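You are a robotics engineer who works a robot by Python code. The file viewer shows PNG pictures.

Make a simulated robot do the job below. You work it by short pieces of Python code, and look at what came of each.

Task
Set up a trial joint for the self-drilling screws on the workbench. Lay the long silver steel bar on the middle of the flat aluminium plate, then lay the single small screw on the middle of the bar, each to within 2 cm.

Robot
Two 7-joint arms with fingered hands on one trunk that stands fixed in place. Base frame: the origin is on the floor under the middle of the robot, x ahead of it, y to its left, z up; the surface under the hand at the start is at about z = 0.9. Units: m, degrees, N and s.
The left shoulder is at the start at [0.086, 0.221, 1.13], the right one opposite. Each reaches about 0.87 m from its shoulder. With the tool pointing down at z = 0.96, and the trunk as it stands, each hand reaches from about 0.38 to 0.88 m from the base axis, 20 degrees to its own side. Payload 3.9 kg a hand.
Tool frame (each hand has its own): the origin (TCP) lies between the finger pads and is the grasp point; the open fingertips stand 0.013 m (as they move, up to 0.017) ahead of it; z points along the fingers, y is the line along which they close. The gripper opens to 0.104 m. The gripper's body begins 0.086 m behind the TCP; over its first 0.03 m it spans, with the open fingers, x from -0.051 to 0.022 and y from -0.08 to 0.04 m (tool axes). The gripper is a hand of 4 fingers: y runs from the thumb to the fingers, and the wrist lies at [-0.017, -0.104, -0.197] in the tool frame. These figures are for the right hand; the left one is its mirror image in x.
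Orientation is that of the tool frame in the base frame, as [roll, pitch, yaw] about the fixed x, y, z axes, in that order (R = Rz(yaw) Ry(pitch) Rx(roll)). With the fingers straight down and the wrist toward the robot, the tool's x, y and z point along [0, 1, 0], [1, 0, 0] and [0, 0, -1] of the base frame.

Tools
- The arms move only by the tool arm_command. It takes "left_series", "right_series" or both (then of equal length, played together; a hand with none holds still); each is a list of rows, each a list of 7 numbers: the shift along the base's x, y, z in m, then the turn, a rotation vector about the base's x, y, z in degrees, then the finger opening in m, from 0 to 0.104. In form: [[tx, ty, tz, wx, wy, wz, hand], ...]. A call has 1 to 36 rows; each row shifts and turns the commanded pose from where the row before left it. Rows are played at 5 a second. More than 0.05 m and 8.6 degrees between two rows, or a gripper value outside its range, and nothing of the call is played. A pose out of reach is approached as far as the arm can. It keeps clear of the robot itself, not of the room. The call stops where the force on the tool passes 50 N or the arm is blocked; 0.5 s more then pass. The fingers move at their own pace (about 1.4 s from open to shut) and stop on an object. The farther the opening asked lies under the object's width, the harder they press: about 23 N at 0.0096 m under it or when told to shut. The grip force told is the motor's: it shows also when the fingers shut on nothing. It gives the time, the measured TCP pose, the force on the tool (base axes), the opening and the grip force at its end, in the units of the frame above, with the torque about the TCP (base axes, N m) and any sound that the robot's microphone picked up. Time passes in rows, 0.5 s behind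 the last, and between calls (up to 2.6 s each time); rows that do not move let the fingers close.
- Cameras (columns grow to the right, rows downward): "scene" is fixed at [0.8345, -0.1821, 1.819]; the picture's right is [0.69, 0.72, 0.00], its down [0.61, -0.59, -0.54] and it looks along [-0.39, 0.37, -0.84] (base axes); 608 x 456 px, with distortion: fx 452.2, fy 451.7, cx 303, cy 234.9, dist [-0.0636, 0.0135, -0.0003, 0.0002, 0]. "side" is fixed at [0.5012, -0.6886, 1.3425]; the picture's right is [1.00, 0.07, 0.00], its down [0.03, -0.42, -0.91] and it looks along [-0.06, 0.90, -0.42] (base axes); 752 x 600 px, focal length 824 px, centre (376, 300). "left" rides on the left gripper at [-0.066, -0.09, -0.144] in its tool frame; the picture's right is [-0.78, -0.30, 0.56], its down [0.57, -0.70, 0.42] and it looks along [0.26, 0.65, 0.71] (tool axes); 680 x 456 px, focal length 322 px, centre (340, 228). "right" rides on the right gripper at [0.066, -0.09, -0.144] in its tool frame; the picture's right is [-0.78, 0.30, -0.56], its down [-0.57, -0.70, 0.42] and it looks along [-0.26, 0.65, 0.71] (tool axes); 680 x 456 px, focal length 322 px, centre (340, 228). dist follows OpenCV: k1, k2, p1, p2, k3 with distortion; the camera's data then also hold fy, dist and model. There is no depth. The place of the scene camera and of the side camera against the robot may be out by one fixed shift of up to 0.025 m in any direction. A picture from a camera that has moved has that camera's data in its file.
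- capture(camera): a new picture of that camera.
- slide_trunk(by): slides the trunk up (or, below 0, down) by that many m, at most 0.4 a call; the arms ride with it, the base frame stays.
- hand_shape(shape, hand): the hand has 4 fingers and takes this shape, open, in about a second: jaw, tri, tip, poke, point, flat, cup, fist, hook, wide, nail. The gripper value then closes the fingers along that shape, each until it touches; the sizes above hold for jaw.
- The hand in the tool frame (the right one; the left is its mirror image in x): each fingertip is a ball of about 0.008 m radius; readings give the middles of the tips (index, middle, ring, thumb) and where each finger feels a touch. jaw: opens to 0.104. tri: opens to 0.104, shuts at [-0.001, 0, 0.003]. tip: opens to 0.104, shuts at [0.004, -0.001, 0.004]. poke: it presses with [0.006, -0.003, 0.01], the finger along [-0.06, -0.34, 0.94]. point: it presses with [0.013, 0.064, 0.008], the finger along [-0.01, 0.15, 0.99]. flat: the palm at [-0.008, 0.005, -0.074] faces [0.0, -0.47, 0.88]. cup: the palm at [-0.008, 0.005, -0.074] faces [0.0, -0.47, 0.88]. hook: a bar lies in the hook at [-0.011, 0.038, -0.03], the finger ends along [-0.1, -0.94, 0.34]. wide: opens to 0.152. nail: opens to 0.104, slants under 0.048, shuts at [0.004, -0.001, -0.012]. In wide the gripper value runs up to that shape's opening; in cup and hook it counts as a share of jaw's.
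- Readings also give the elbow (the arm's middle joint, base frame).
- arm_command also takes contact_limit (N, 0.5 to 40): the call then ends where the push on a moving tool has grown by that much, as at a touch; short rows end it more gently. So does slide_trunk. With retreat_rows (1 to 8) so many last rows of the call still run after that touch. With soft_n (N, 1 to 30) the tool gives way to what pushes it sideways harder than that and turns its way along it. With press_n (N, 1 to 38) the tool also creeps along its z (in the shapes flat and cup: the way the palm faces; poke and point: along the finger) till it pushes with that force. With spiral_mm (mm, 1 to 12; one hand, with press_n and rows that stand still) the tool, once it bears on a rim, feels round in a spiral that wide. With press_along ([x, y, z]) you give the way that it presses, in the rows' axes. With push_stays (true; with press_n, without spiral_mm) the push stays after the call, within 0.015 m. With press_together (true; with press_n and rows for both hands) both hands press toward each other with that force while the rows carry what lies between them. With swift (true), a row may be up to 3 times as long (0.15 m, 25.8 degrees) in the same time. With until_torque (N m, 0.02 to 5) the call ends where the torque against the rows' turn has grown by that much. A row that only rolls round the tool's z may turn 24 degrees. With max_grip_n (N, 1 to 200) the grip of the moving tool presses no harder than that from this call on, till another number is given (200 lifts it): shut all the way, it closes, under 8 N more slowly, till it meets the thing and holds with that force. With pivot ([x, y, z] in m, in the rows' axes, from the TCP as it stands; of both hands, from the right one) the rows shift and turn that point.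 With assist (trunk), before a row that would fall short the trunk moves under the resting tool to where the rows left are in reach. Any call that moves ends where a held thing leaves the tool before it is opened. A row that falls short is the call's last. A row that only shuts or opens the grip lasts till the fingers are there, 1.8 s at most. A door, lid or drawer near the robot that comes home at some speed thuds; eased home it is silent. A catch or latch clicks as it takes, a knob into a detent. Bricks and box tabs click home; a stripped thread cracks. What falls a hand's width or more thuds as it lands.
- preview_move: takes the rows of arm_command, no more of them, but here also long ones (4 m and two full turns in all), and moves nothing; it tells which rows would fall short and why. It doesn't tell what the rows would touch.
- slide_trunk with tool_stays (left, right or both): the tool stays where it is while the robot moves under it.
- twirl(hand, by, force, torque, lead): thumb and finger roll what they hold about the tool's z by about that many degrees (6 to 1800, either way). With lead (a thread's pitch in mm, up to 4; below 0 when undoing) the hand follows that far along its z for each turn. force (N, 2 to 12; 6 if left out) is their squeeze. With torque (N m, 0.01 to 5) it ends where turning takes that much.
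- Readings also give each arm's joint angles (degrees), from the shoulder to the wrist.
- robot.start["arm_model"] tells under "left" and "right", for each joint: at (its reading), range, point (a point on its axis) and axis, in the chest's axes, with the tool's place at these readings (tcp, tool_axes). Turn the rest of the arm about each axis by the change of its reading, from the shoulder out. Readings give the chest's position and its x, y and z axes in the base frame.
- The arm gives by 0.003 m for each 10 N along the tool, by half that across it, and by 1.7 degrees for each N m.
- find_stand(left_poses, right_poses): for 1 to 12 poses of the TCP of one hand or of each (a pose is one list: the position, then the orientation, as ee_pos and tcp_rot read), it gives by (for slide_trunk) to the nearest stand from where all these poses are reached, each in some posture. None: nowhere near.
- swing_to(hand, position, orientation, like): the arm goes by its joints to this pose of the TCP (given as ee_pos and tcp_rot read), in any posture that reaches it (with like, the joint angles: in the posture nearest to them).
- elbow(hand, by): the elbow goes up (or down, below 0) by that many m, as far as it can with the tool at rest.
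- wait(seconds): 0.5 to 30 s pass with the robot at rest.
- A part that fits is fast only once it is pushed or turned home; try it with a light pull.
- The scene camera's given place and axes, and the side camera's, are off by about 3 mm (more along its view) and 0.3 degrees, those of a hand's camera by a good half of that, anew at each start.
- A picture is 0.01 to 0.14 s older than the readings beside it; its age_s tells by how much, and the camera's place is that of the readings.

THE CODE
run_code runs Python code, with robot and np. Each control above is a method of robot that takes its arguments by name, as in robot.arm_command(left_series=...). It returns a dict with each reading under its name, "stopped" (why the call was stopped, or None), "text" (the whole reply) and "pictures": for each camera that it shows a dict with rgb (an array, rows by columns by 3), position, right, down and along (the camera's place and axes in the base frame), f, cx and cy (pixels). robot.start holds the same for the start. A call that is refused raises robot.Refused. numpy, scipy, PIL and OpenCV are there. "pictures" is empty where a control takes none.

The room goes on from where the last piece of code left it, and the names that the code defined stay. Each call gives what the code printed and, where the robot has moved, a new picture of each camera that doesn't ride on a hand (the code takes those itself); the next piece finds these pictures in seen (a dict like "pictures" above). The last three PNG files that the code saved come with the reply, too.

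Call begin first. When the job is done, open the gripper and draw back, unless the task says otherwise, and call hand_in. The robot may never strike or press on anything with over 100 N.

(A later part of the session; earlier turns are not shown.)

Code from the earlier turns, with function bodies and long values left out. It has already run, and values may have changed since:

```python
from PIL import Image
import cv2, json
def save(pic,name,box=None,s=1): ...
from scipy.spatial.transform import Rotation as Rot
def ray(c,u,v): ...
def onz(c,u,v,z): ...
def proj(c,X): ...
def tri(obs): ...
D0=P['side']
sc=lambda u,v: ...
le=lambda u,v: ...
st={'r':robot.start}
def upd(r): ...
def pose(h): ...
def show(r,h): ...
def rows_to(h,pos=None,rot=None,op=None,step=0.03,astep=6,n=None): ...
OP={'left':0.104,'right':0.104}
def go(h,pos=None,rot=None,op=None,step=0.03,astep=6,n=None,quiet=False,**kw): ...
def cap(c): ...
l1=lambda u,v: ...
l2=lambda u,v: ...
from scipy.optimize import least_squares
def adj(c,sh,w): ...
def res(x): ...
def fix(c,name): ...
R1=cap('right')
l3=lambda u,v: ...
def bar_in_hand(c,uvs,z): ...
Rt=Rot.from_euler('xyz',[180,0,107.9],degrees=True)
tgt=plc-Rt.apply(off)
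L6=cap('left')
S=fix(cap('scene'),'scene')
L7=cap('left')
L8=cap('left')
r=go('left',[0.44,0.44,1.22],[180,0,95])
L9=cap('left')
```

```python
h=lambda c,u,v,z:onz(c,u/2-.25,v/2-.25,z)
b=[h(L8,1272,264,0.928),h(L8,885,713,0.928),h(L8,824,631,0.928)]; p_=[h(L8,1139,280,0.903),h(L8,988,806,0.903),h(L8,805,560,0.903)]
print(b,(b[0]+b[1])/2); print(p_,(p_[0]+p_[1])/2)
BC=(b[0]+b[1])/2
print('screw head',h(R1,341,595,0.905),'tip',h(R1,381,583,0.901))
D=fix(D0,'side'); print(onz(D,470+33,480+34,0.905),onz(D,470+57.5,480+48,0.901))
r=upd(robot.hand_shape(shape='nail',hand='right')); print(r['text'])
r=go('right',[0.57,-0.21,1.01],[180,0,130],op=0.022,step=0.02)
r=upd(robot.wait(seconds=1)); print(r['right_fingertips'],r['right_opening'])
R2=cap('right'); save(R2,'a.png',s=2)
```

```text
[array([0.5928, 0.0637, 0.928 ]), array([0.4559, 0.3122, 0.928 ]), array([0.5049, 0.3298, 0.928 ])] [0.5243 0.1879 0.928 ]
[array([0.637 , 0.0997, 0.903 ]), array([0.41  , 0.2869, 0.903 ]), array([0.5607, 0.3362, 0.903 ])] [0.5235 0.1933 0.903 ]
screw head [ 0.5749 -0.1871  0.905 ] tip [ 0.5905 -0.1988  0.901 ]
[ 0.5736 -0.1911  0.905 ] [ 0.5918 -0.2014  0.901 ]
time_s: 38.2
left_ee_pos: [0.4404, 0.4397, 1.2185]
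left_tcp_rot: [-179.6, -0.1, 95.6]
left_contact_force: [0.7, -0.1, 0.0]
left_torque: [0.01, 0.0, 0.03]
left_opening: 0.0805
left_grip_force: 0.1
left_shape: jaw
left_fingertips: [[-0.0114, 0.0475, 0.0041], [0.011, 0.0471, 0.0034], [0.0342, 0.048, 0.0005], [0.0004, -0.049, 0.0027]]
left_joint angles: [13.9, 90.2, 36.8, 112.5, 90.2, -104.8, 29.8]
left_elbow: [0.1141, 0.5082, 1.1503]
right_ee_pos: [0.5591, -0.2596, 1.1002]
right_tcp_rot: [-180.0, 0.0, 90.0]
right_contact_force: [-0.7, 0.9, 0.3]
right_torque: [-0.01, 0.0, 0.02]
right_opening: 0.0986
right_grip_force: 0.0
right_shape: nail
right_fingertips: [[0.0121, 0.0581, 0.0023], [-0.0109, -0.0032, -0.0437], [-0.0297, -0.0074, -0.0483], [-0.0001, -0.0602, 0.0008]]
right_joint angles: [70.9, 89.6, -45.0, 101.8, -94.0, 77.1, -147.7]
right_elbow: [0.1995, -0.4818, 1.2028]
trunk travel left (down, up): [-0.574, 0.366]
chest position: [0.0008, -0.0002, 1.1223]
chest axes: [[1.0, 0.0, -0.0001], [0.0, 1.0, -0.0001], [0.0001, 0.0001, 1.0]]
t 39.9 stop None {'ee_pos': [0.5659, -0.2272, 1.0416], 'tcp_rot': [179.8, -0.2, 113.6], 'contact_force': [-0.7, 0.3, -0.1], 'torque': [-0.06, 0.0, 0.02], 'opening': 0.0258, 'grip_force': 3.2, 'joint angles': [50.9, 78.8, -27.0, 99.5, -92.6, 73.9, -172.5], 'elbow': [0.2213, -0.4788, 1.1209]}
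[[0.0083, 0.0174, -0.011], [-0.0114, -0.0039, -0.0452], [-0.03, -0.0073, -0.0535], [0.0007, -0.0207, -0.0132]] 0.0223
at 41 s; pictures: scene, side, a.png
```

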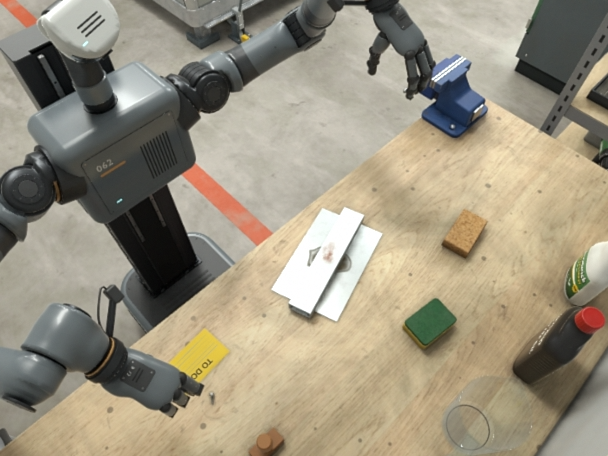

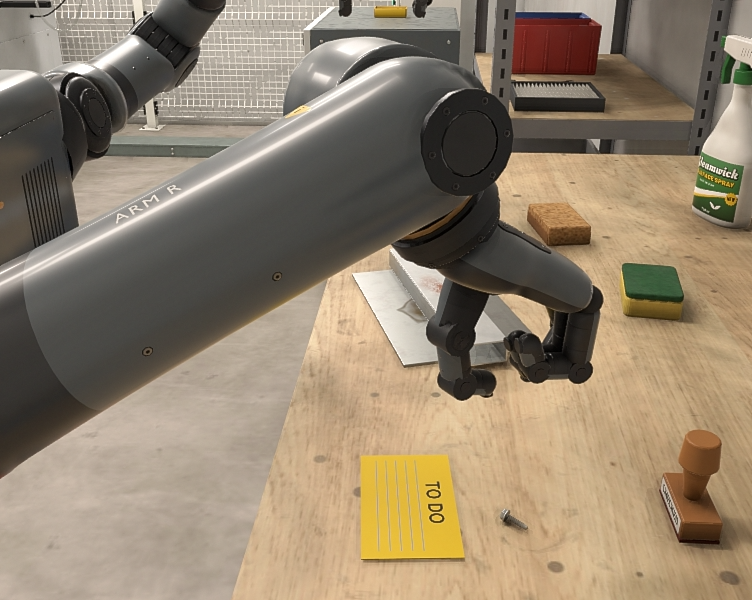

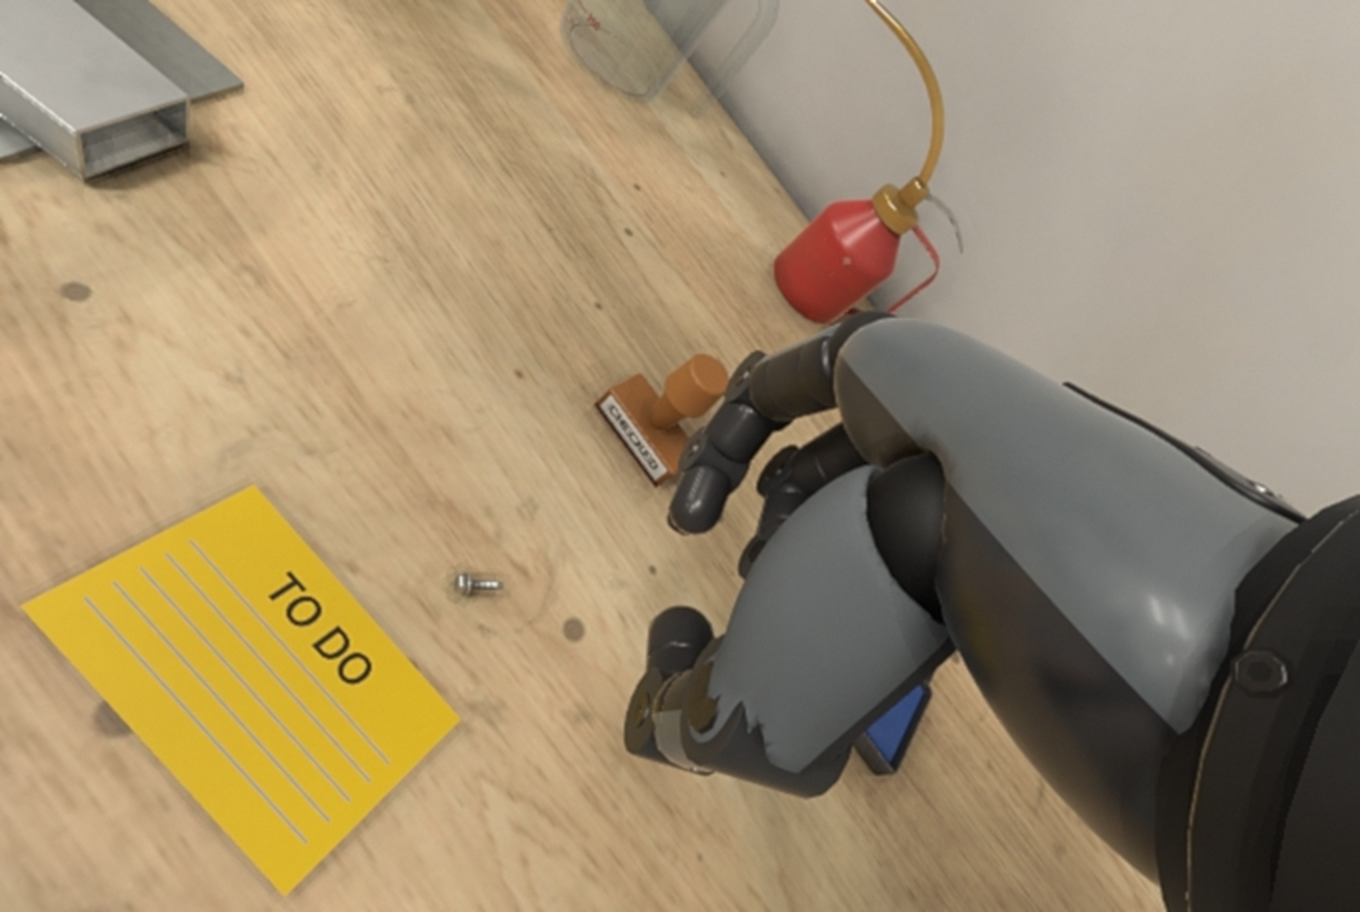

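```python
print(r['text'])
AM=robot.start['arm_model']
def fk(hd,q,chest=None):
    m=AM[hd]; T=np.eye(4)
    for a,p,ax_,qq in zip(m['at'],m['point'],m['axis'],q):
        ax_=np.array(ax_)/np.linalg.norm(ax_); Rm=Rot.from_rotvec(ax_*np.radians(qq-a)).as_matrix()
        M=np.eye(4); M[:3,:3]=Rm; M[:3,3]=np.array(p)-Rm@np.array(p); T=T@M
    c=np.array(st['r']['chest position']) if chest is None else chest
    return T[:3,:3]@m['tcp']+T[:3,3]+c, Rot.from_matrix(T[:3,:3]@np.array(m['tool_axes']).T)
print(fk('right',st['r']['right_joint angles'])[0])
def ik(hd,pos,rot,q0):
    Rt=Rot.from_euler('xyz',rot,degrees=True); rg=np.array(AM[hd]['range'])
    def f(q):
        p,Rr=fk(hd,q); return np.r_[(p-pos)*1000,(Rr*Rt.inv()).as_rotvec(degrees=True)*3,(q-q0)*0.01]
    s=least_squares(f,np.clip(q0,rg[:,0]+2,rg[:,1]-2),bounds=(rg[:,0]+1,rg[:,1]-1)); return s.x.round(0),np.abs(s.fun[:6]).max().round(2)
q0=np.array([51,79,-27,99,87,-74,0.])
for pos,yaw in [([0.55,-0.2,1.2],110),([0.58,-0.19,1.0],140),([0.58,-0.19,0.9],140),([0.525,0.19,0.93],108),([0.525,0.19,0.93],140),([0.525,0.19,0.93],170),([0.525,0.19,0.93],190)]:
    print(pos,yaw,ik('right',pos,[180,0,yaw],q0))
print(robot.preview_move(right_series=[[0,0,0,0,0,0,0.022]])['text'])
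```

```text
time_s: 40.9
left_ee_pos: [0.4406, 0.4395, 1.2185]
left_tcp_rot: [-179.6, -0.2, 95.6]
left_contact_force: [-0.5, -1.0, 0.2]
left_mean force: [0.08, 0.01, 0.1]
left_torque: [0.02, -0.01, 0.02]
left_opening: 0.0805
left_grip_force: 0.1
left_shape: jaw
left_fingertips: [[-0.0114, 0.0475, 0.0041], [0.011, 0.0471, 0.0034], [0.0342, 0.048, 0.0005], [0.0004, -0.049, 0.0027]]
left_joint angles: [15.4, 92.5, 35.7, 110.5, 91.9, -104.5, 29.6]
left_elbow: [0.1151, 0.5067, 1.1511]
right_ee_pos: [0.5664, -0.2275, 1.0412]
right_tcp_rot: [179.8, -0.2, 113.6]
right_contact_force: [0.5, 0.1, -0.1]
right_mean force: [0.06, 0.38, -0.01]
right_torque: [-0.01, -0.01, 0.02]
right_opening: 0.0223
right_grip_force: 0.1
right_shape: nail
right_fingertips: [[0.0083, 0.0174, -0.011], [-0.0114, -0.0039, -0.0452], [-0.03, -0.0073, -0.0535], [0.0007, -0.0207, -0.0132]]
right_joint angles: [51.0, 78.8, -27.1, 99.5, -92.6, 73.9, -172.4]
right_elbow: [0.2158, -0.4813, 1.1215]
trunk travel left (down, up): [-0.563, 0.377]
chest position: [0.0011, 0.0008, 1.1105]
chest axes: [[1.0, 0.0, -0.0001], [0.0, 1.0, 0.0], [0.0001, 0.0, 1.0]]
[ 0.5659 -0.2272  1.0424]
[0.55, -0.2, 1.2] 110 (array([ 75.,  74., -28., 111.,  89., -94.,  34.]), np.float64(0.0))
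[0.58, -0.19, 1.0] 140 (array([ 50.,  71., -30., 113.,  90., -72.,  -1.]), np.float64(0.0))
[0.58, -0.19, 0.9] 140 (array([ 40.,  68., -35., 114.,  82., -62.,  -4.]), np.float64(0.0))
[0.525, 0.19, 0.93] 108 (array([ 72.,  12., -64.,  96.,  36., -90.,  71.]), np.float64(0.0))
[0.525, 0.19, 0.93] 140 (array([ 70.,  18., -60.,  98.,  50., -73.,  37.]), np.float64(0.0))
[0.525, 0.19, 0.93] 170 (array([ 72.,  19., -57.,  91.,  74., -67.,  -1.]), np.float64(0.0))
[0.525, 0.19, 0.93] 190 (array([ 74.,  15., -52.,  80.,  87., -74., -28.]), np.float64(0.0))
every row is in reach
right fingertips at the last pose, as now bent (base frame): [[0.578, -0.213, 1.053], [0.566, -0.24, 1.087], [0.57, -0.259, 1.095], [0.546, -0.236, 1.055]]
at 41 s; pictures: scene, side
```

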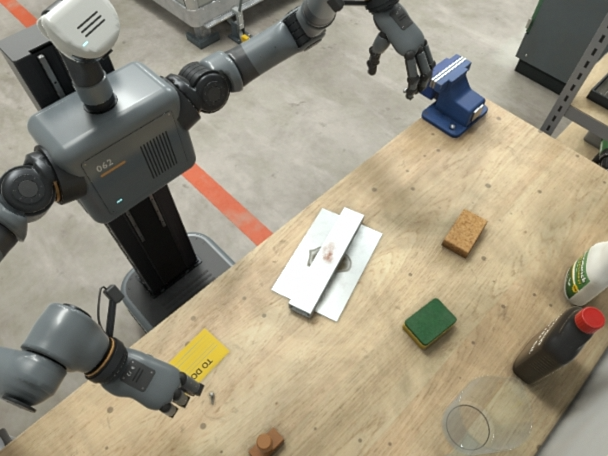

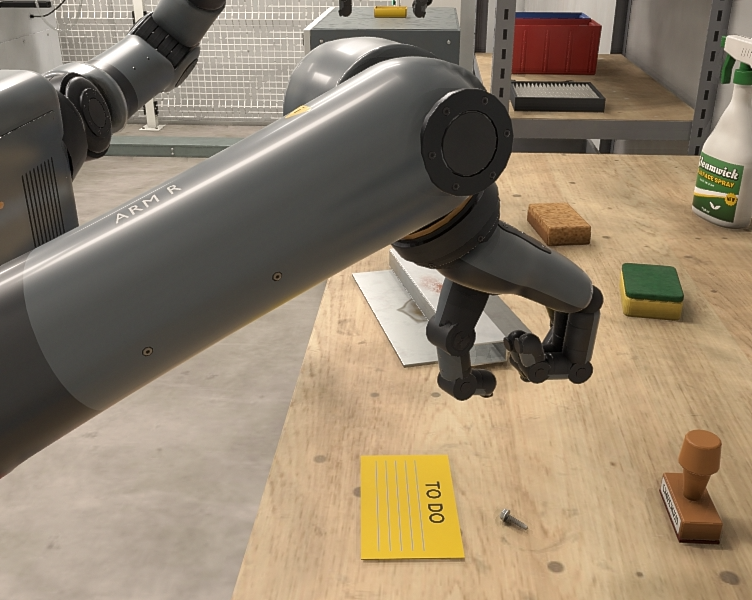

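```python
r=go('right',[0.53,-0.20,1.20],[180,0,105])
q,e=ik('right',[0.53,-0.2,1.2],[180,0,125],np.array([70,76,-28,111,89,-94,20.])); print(q,e)
try:
    r=upd(robot.swing_to(hand='right',position=[0.53,-0.2,1.2],orientation=[180,0,125],like=[float(a) for a in q])); show(r,'right')
except robot.Refused as e: print('refused',e)
```

```text
t 42.6 stop None {'ee_pos': [0.5277, -0.1997, 1.2014], 'tcp_rot': [-180.0, -0.1, 104.9], 'contact_force': [0.7, -0.1, -0.2], 'torque': [-0.01, 0.0, -0.01], 'opening': 0.0223, 'grip_force': 0.0, 'joint angles': [76.2, 75.6, -28.5, 94.6, -92.8, 95.6, -158.3], 'elbow': [0.2542, -0.4487, 1.1913]}
[ 70.  75. -22. 111.  98. -92.  20.] 0.0
t 48.8 stop None {'ee_pos': [0.5299, -0.1996, 1.1997], 'tcp_rot': [-179.9, 0.3, 125.0], 'contact_force': [0.6, -0.2, 0.6], 'torque': [-0.03, 0.04, -0.04], 'opening': 0.0223, 'grip_force': 0.1, 'joint angles': [75.4, 80.8, -30.6, 111.8, 102.2, -86.6, 19.6], 'elbow': [0.2372, -0.4636, 1.1973]}
at 49 s; pictures: scene, side
```

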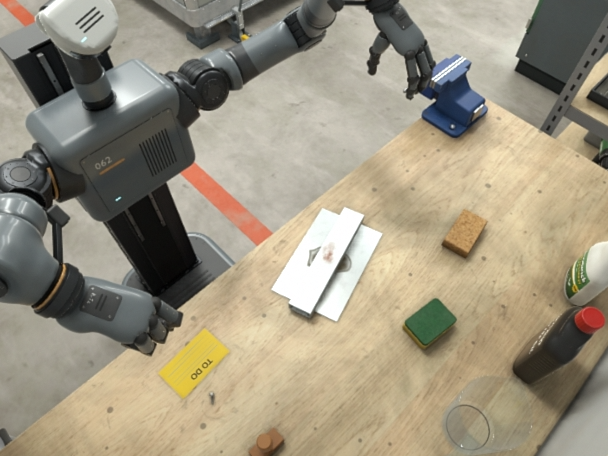

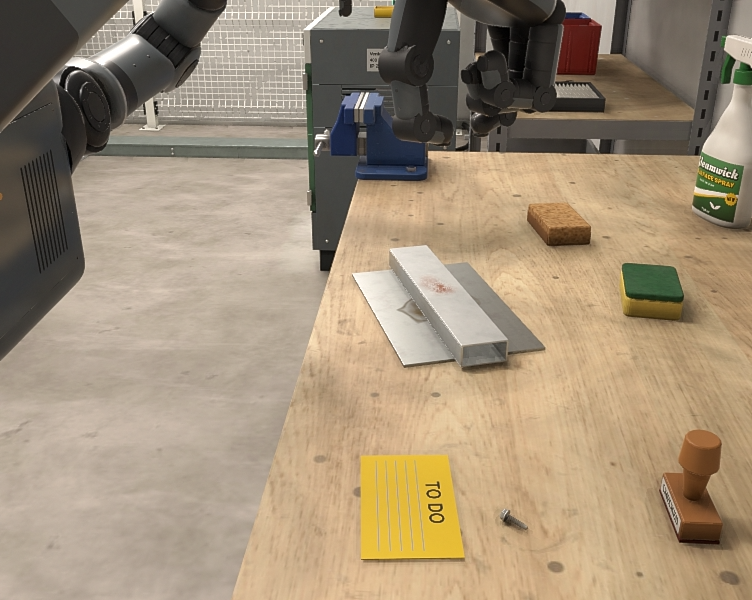

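```python
r=go('right',[0.58,-0.193,0.96],[180,0,140],step=0.025)
R3=cap('right'); D3=fix(cap('side'),'side')
ims=[]
for o in (0.022,0.012,0.005,0.0):
    r=upd(robot.arm_command(right_series=[[0,0,0,0,0,0,o]]*2,max_grip_n=5)); print(o,r['right_opening'],r['right_fingertips'],r['right_grip_force'])
    c=cap('right'); d=cap('side')
    ims.append(np.vstack([cv2.resize(c['rgb'][230:350,280:400],(420,420),interpolation=cv2.INTER_CUBIC),cv2.resize(d['rgb'][400:550,440:590],(420,420),interpolation=cv2.INTER_CUBIC)]))
save(np.hstack(ims),'b.png')
r=upd(robot.arm_command(right_series=[[0,0,0,0,0,0,0.022]]*2)); show(r,'right')
save(R3,'a.png',s=2)
```

```text
t 51.3 stop None {'ee_pos': [0.5805, -0.193, 0.9598], 'tcp_rot': [179.9, -0.5, 140.1], 'contact_force': [0.0, -0.1, -0.5], 'torque': [0.0, -0.03, -0.04], 'opening': 0.0223, 'grip_force': 0.1, 'joint angles': [49.6, 74.4, -39.4, 113.3, 90.8, -61.9, -3.1], 'elbow': [0.2328, -0.4706, 1.1049]}
0.022 0.0223 [[0.0083, 0.0174, -0.011], [-0.0114, -0.0039, -0.0452], [-0.0298, -0.0062, -0.0542], [0.0007, -0.0207, -0.0132]] 0.1
0.012 0.0131 [[0.0073, 0.0124, -0.0118], [-0.0112, -0.004, -0.0458], [-0.0298, -0.0062, -0.0542], [0.0013, -0.0149, -0.0131]] 0.0
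0.005 0.0045 [[0.0081, 0.0091, -0.012], [-0.0114, -0.004, -0.0463], [-0.0296, -0.0073, -0.0548], [0.0001, -0.0102, -0.0147]] 0.0
0.0 0.0 [[0.0083, 0.0039, -0.0124], [-0.0105, -0.0024, -0.0504], [-0.0295, -0.0066, -0.0593], [0.0003, -0.0071, -0.014]] 4.6
t 57.0 stop None {'ee_pos': [0.5808, -0.1931, 0.96], 'tcp_rot': [179.9, -0.5, 140.1], 'contact_force': [0.4, 0.4, -0.1], 'torque': [-0.02, 0.0, -0.02], 'opening': 0.0214, 'grip_force': 0.1, 'joint angles': [49.6, 74.4, -39.4, 113.3, 90.8, -61.9, -3.1], 'elbow': [0.232, -0.4698, 1.1061]}
at 57 s; pictures: scene, side, b.png, a.png
```

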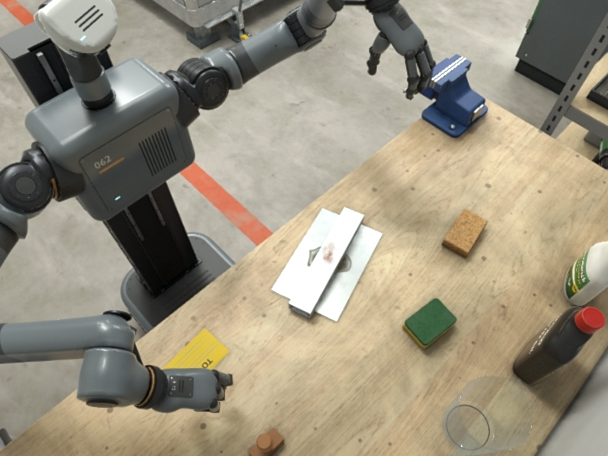

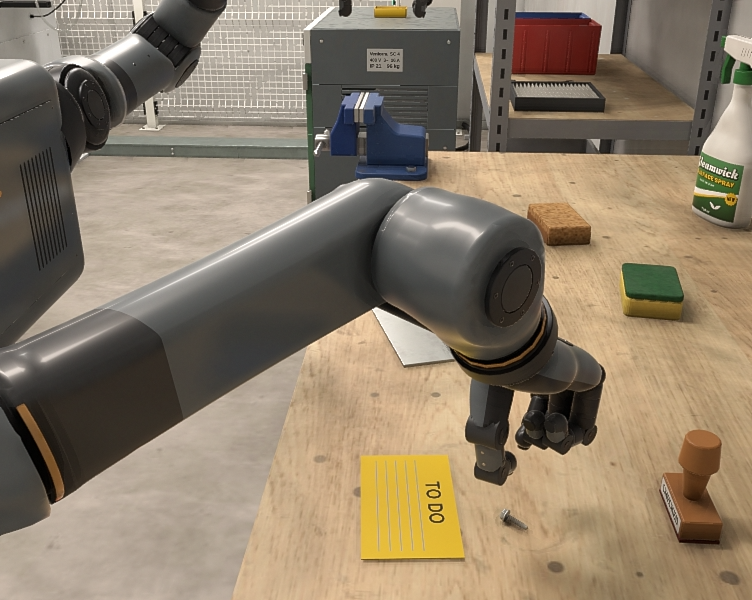

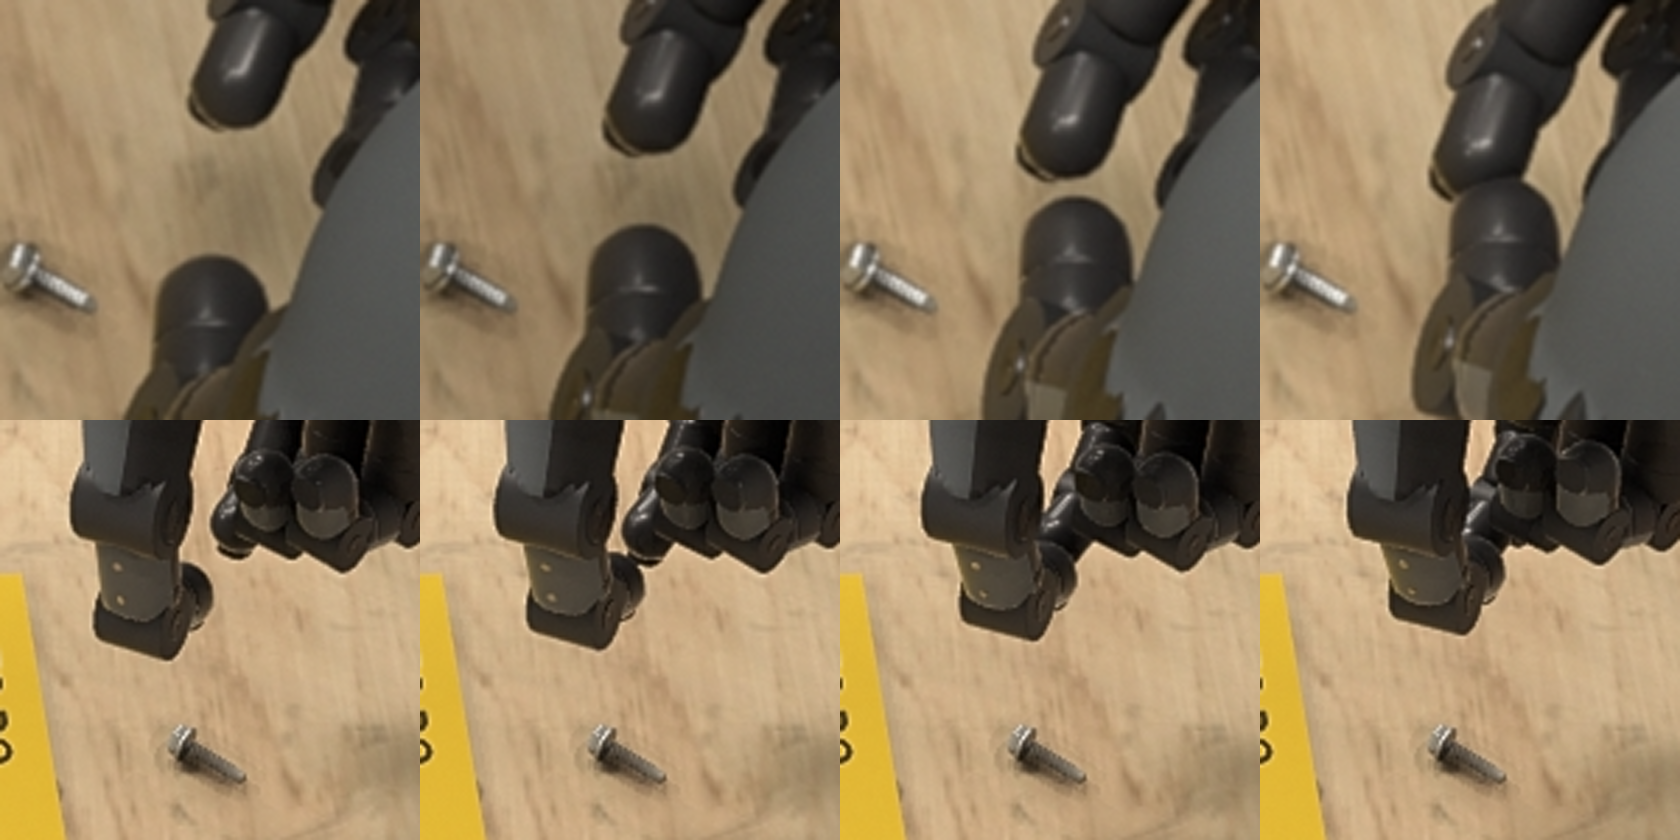

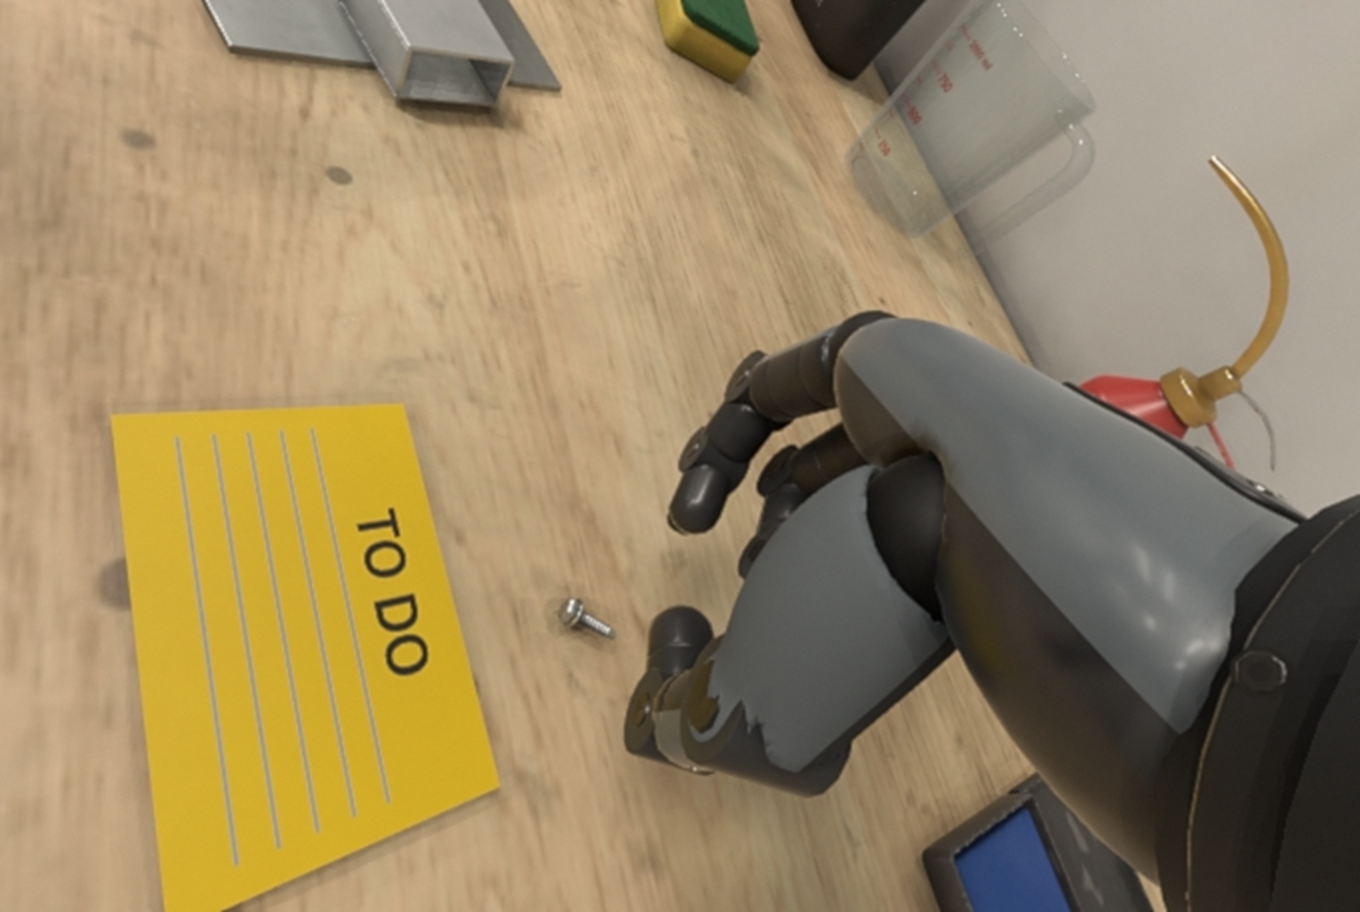

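```python
from PIL import ImageDraw
def zoom(c,u,v,half=20,s=12,pts=()):
    u0,v0=int(round(u))-half,int(round(v))-half
    im=Image.fromarray(c['rgb']).crop((u0,v0,u0+2*half,v0+2*half)).resize((2*half*s,2*half*s),Image.BICUBIC)
    d=ImageDraw.Draw(im)
    for X,col in pts:
        a,b=(proj(c,X)-[u0,v0]+0.5)*s; d.ellipse((a-3,b-3,a+3,b+3),fill=col)
    return np.array(im),(u0,v0)
o_h=[(R1,341/2,595/2),(R2,463/2,584/2),(R3,570/2,612/2)]; o_t=[(R1,381/2,583/2),(R2,501/2,586/2),(R3,613/2,634/2)]
hd=tri(o_h);tp=tri(o_t);print(hd,tp); hd=hd[0];tp=tp[0]
print(np.degrees(np.arctan2(*(hd-tp)[1::-1])),np.linalg.norm(hd-tp))
ims=[]
for c in(R1,R2,R3,D3):
    im,o=zoom(c,*proj(c,(hd+tp)/2),pts=[(hd,'red'),(tp,'blue')]); ims.append(im); print(o)
save(np.vstack([np.hstack(ims[:2]),np.hstack(ims[2:])]),'a.png')
```

```text
(array([ 0.572 , -0.1881,  0.9137]), [array([0.5, 0.4]), array([-1.9, -0.8]), array([1.7, 1.2])]) (array([ 0.5848, -0.1985,  0.9152]), [array([-0.8,  0.3]), array([-1.4, -0.8]), array([2.2, 2.1])])
140.9355025037363 0.016576767904894454
(160, 275)
(219, 272)
(278, 293)
(490, 486)
at 57 s; pictures: a.png
```

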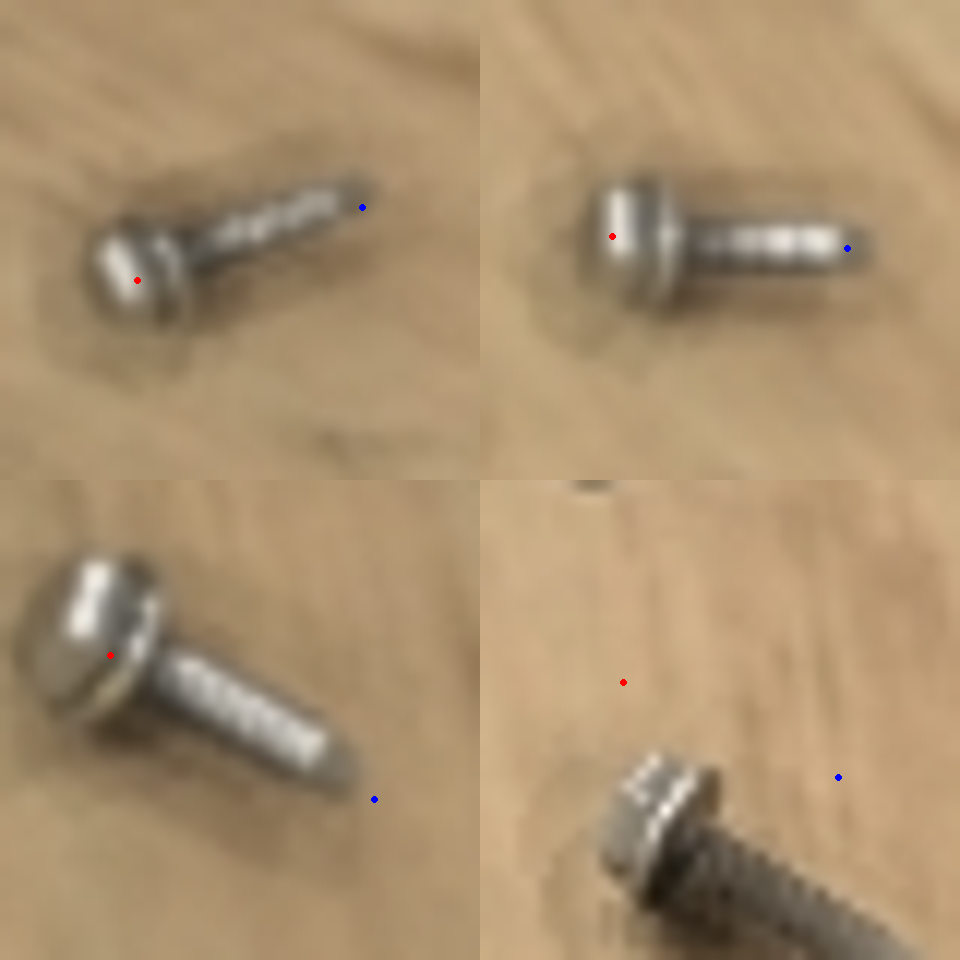

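```python
z_=lambda c,o,a,b,s=12:(c,o[0]+a/s-.5,o[1]+b/s-.5)
fl=[z_(R1,(160,275),160,272),z_(R2,(219,272),178,241),z_(R3,(278,293),110,160),z_(D3,(490,486),195,355)]
ti=[z_(R1,(160,275),378,190),z_(R2,(219,272),392,247),z_(R3,(278,293),358,300),(D3,470+57.8-.5,480+48.3-.5)]
for a,b in zip(fl,ti):
    A=onz(*a,0.9052);B=onz(*b,0.9015); print(A,B,np.degrees(np.arctan2(*(A-B)[1::-1])).round(1),np.linalg.norm(A-B).round(4))
print(tri(fl),tri(ti))
# camera check against fingertips
p,Rr=pose('right'); c=cap('right')
tips=[p+Rr.apply(t) for t in st['r']['right_fingertips']]
im,o=zoom(c,340,290,half=50,s=9,pts=[(tips[0],'red'),(tips[3],'blue')]); save(im,'a.png')
```

```text
[ 0.5761 -0.1889  0.9052] [ 0.5915 -0.1989  0.9015] 147.2 0.0188
[ 0.5781 -0.1897  0.9052] [ 0.593  -0.1991  0.9015] 147.7 0.018
[ 0.5766 -0.1857  0.9052] [ 0.5922 -0.1956  0.9015] 147.7 0.0188
[ 0.5756 -0.1925  0.9052] [ 0.5915 -0.2018  0.9015] 149.9 0.0188
(array([ 0.5772, -0.1882,  0.9032]), [array([-0.3, -0.9]), array([-2.6, -0.1]), array([0.3, 4.2]), array([ 1.6, -1.5])]) (array([ 0.5928, -0.1979,  0.8995]), [array([-0.5, -1. ]), array([-1.7, -0.2]), array([0.1, 3.9]), array([ 1. , -1.2])])
at 57 s; pictures: a.png
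```

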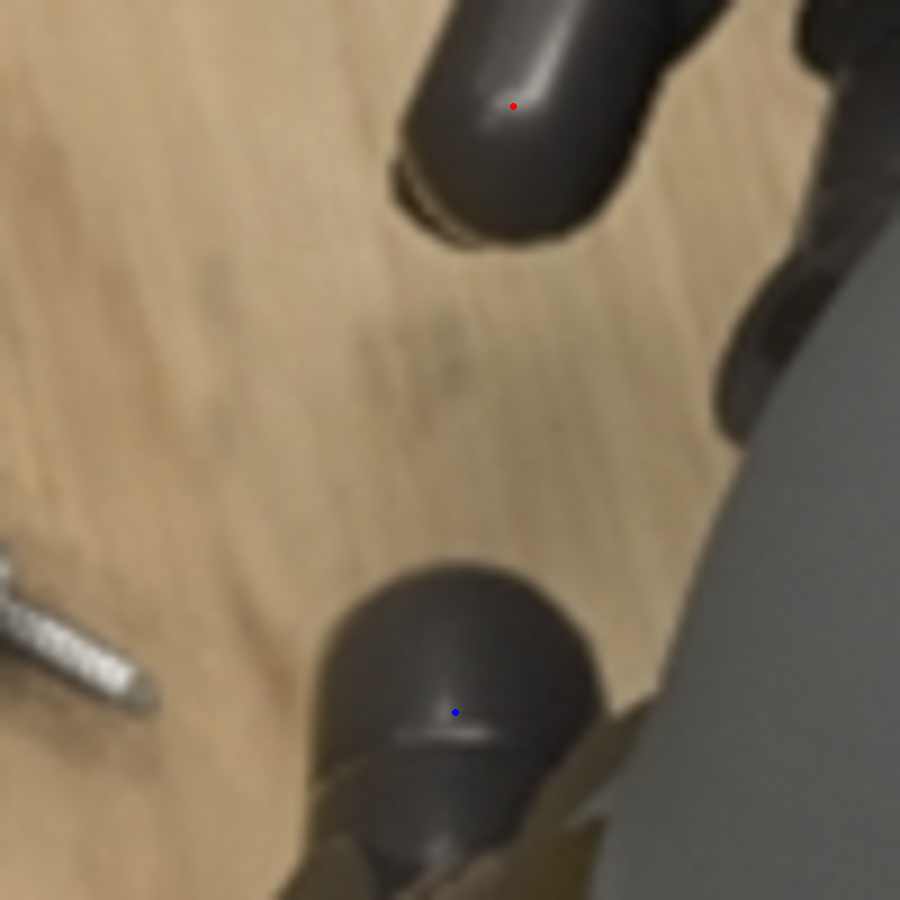

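```python
A=np.array([0.5766,-0.1857,0]);B=np.array([0.5922,-0.1956,0]); u=(B-A)/np.linalg.norm(B-A); M=A+0.008*u
Rs=Rot.from_euler('xyz',[180,0,143],degrees=True)
T=M-Rs.apply([0.004,-0.0012,0]); print(M,T)
r=go('right',[T[0],T[1],0.913],Rs,op=0.022,step=0.008)
r=upd(robot.wait(seconds=0.5)); show(r,'right'); print(r['right_fingertips'])
R4=cap('right'); D4=fix(cap('side'),'side')
p,Rr=pose('right'); tips=[p+Rr.apply(t) for t in r['right_fingertips']]
mid=(tips[0]+tips[3])/2
pts=[(tips[0],'red'),(tips[3],'blue'),([mid[0],mid[1],0.9035],'lime'),(A+[0,0,.9052],'yellow'),(B+[0,0,.9015],'yellow')]
im,o=zoom(R4,335,295,half=45,s=10,pts=pts); print(o); save(im,'a.png')
im,o=zoom(D4,510,505,half=55,s=8,pts=pts); print(o); save(im,'b.png')
```

```text
[ 0.5834 -0.19    0.    ] [ 0.5873 -0.1914  0.    ]
t 58.6 stop None {'ee_pos': [0.5869, -0.1909, 0.9138], 'tcp_rot': [-179.7, 0.4, 142.8], 'contact_force': [0.1, 0.5, 0.0], 'torque': [0.0, -0.02, 0.04], 'opening': 0.0214, 'grip_force': 0.0, 'joint angles': [47.9, 72.0, -43.5, 111.2, 88.2, -58.0, -7.8], 'elbow': [0.238, -0.4653, 1.0907]}
t 59.1 stop None {'ee_pos': [0.5868, -0.1907, 0.9142], 'tcp_rot': [-179.7, 0.4, 142.8], 'contact_force': [0.4, 0.0, 0.3], 'torque': [0.03, 0.03, -0.02], 'opening': 0.0214, 'grip_force': 0.1, 'joint angles': [47.9, 72.0, -43.5, 111.2, 88.2, -58.0, -7.7], 'elbow': [0.238, -0.4653, 1.0907]}
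[[0.0089, 0.0182, -0.0106], [-0.0104, -0.0042, -0.0461], [-0.0298, -0.0068, -0.0547], [0.0002, -0.0197, -0.0123]]
(290, 250)
(455, 450)
at 59 s; pictures: scene, side, a.png, b.png
```

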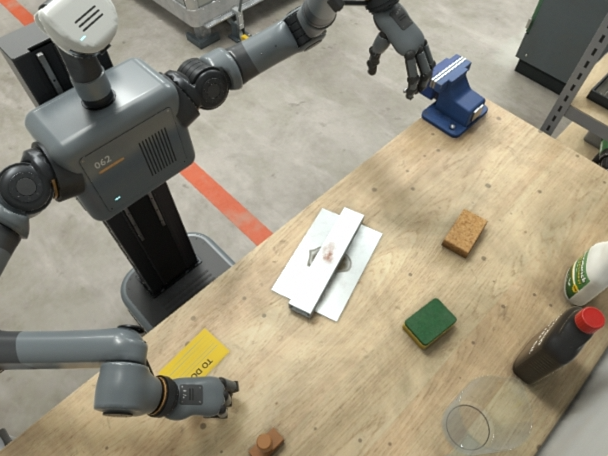

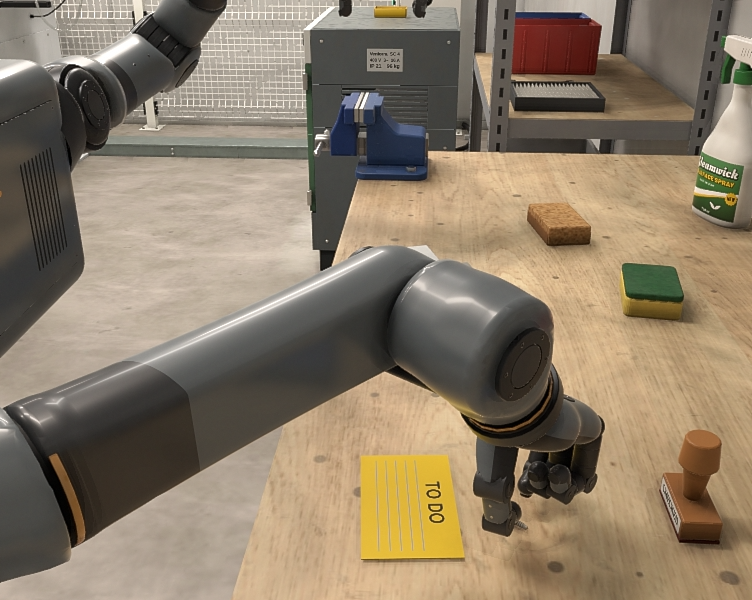

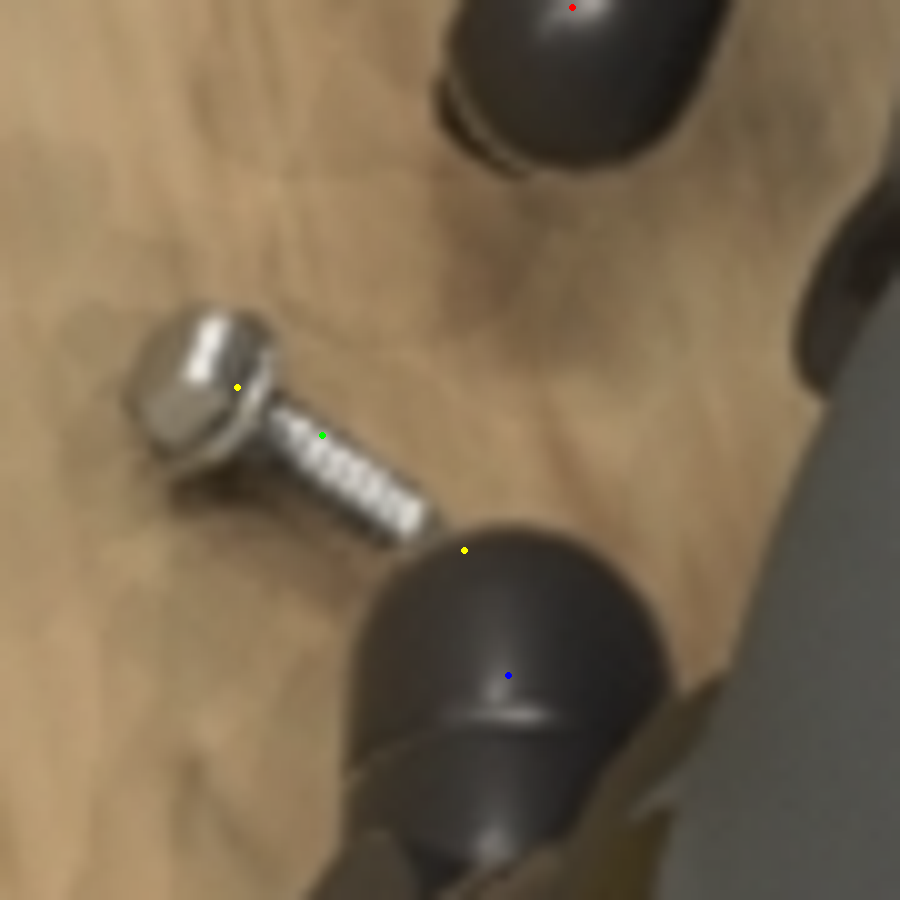

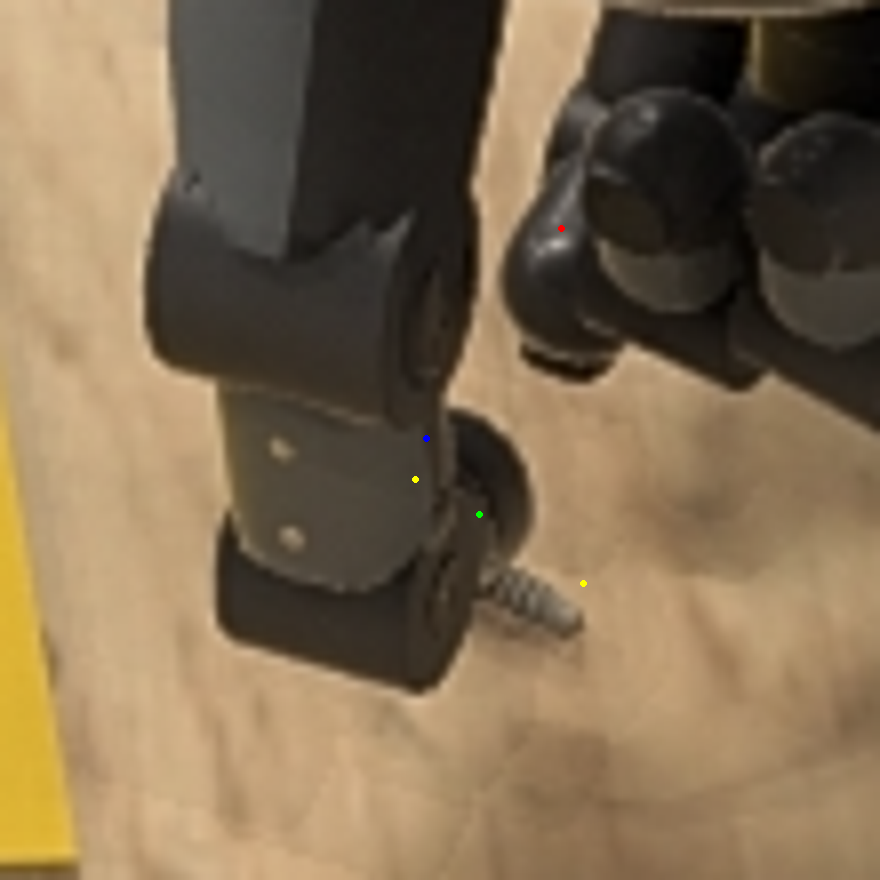

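```python
A=onz(*z_(R4,(290,250),222,398,10),0.9052);B=onz(*z_(R4,(290,250),445,548,10),0.9015);print(A,B)
u=(B-A)*[1,1,0];u/=np.linalg.norm(u); M=A+0.008*u; T=M-Rs.apply([0.004,-0.001,0]); print(T)
r=go('right',[T[0],T[1],0.902],Rs,step=0.003,contact_limit=3)
r=upd(robot.arm_command(right_series=[[0,0,0,0,0,0,0.022]]*8,press_n=3)); print(r['text'])
def look(tag='a',ztab=None):
    c=cap('right'); d=fix(cap('side'),'side'); p,Rr=pose('right')
    im,o=zoom(c,340,288,half=45,s=8); im2,o2=zoom(d,*proj(d,p+[0,0,0.008]),half=45,s=8)
    save(np.hstack([im,im2]),tag+'.png'); return c,d,o,o2
R5,D5,o5,_=look()
```

```text
[ 0.5755 -0.1862  0.9052] [ 0.5908 -0.1953  0.9015]
[ 0.5862 -0.1919  0.9052]
t 60.4 stop None {'ee_pos': [0.5852, -0.191, 0.9], 'tcp_rot': [179.6, -0.1, 142.9], 'contact_force': [1.0, 0.2, -0.5], 'torque': [-0.03, -0.01, 0.0], 'opening': 0.0214, 'grip_force': 0.1, 'joint angles': [46.4, 71.6, -43.8, 110.9, 87.8, -56.4, -8.5], 'elbow': [0.2336, -0.4675, 1.0854]}
time_s: 62.3
left_ee_pos: [0.44, 0.4398, 1.2186]
left_tcp_rot: [-179.7, -0.2, 95.6]
left_contact_force: [-0.2, 0.1, -0.1]
left_mean force: [0.14, -0.06, 0.13]
left_torque: [0.03, -0.03, 0.02]
left_opening: 0.0805
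left_grip_force: 0.1
left_shape: jaw
left_fingertips: [[-0.0114, 0.0475, 0.0041], [0.011, 0.0471, 0.0034], [0.0342, 0.048, 0.0005], [0.0004, -0.049, 0.0027]]
left_joint angles: [14.2, 90.4, 36.5, 112.2, 90.4, -104.9, 29.8]
left_elbow: [0.1132, 0.5076, 1.147]
right_ee_pos: [0.5867, -0.1921, 0.8961]
right_tcp_rot: [179.6, -0.1, 142.9]
right_contact_force: [-0.3, -0.5, 4.8]
right_mean force: [-0.04, -0.14, 1.26]
right_torque: [-0.02, 0.02, 0.02]
right_opening: 0.0211
right_grip_force: 0.1
right_shape: nail
right_fingertips: [[0.009, 0.0182, -0.012], [-0.0104, -0.0042, -0.0461], [-0.0298, -0.0068, -0.0547], [0.0002, -0.0197, -0.0123]]
right_touch: [[0.01, 0.015, -0.0051], -, -, [0.0056, -0.015, -0.0036]]
right_joint angles: [46.0, 71.4, -44.0, 110.8, 87.3, -55.9, -8.6]
right_elbow: [0.2336, -0.4676, 1.0827]
right joints allow a turn about the tool's z of: [170.0, -170.0]
trunk travel left (down, up): [-0.571, 0.369]
chest position: [-0.0007, 0.0001, 1.1206]
chest axes: [[1.0, -0.0001, 0.0003], [0.0001, 1.0, -0.0001], [-0.0003, 0.0001, 1.0]]
at 62 s; pictures: scene, side, a.png
```

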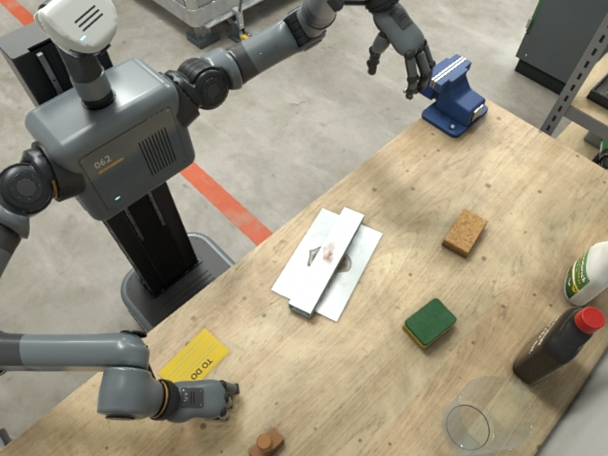

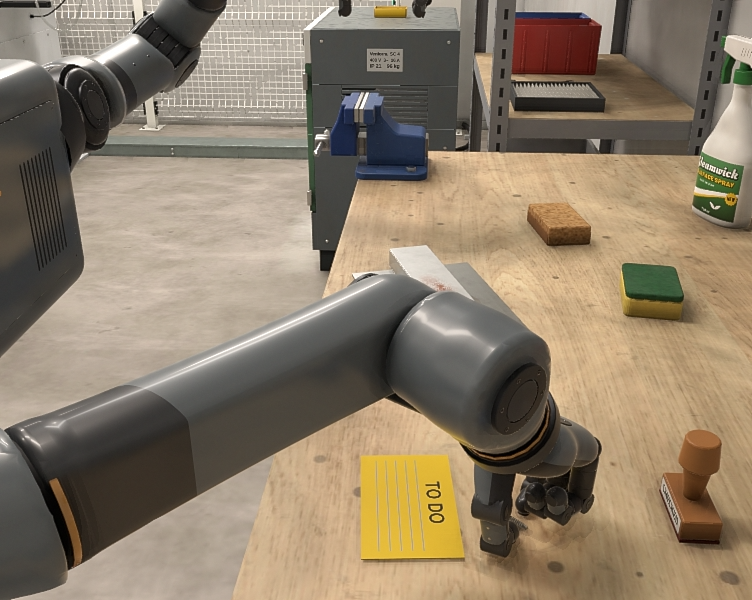

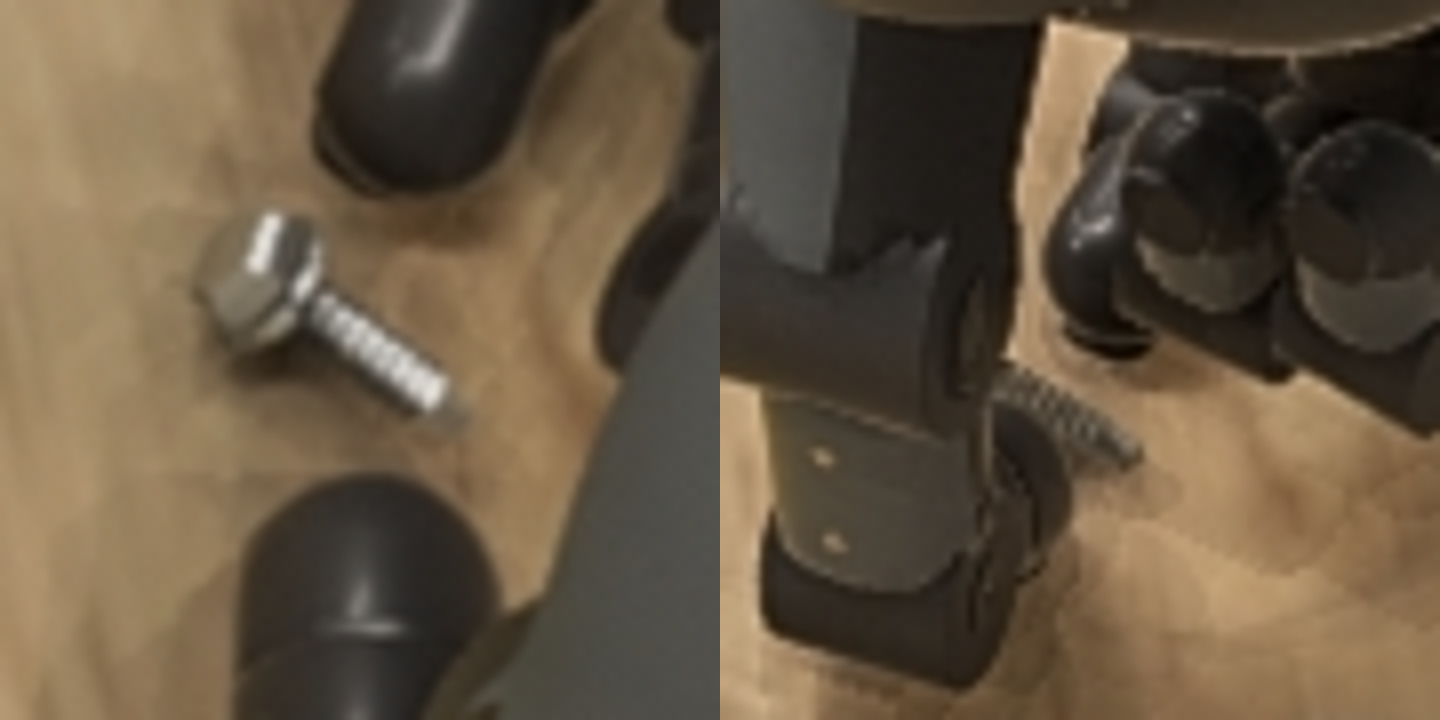

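```python
r=upd(robot.arm_command(right_series=[[0,0,0,0,0,0,0.0]]*8,press_n=3,max_grip_n=5)); OP['right']=0.0
show(r,'right'); print(r['right_fingertips'],r.get('right_touch'))
R6,D6,_,_=look()
```

```text
t 64.4 stop None {'ee_pos': [0.5858, -0.1906, 0.8948], 'tcp_rot': [179.6, -0.1, 142.9], 'contact_force': [0.6, 0.0, 2.3], 'torque': [0.0, 0.01, -0.02], 'opening': 0.0, 'grip_force': 5.3, 'joint angles': [45.9, 71.3, -44.1, 110.8, 87.2, -55.9, -8.6], 'elbow': [0.2354, -0.4672, 1.0845]}
[[0.0074, 0.0029, -0.0119], [-0.0111, -0.0034, -0.0529], [-0.0302, -0.0074, -0.0599], [0.0014, -0.0108, -0.0138]] [[0.0049, -0.0019, -0.0074], None, None, [0.0027, -0.0053, -0.0106]]
at 64 s; pictures: scene, side, a.png
```

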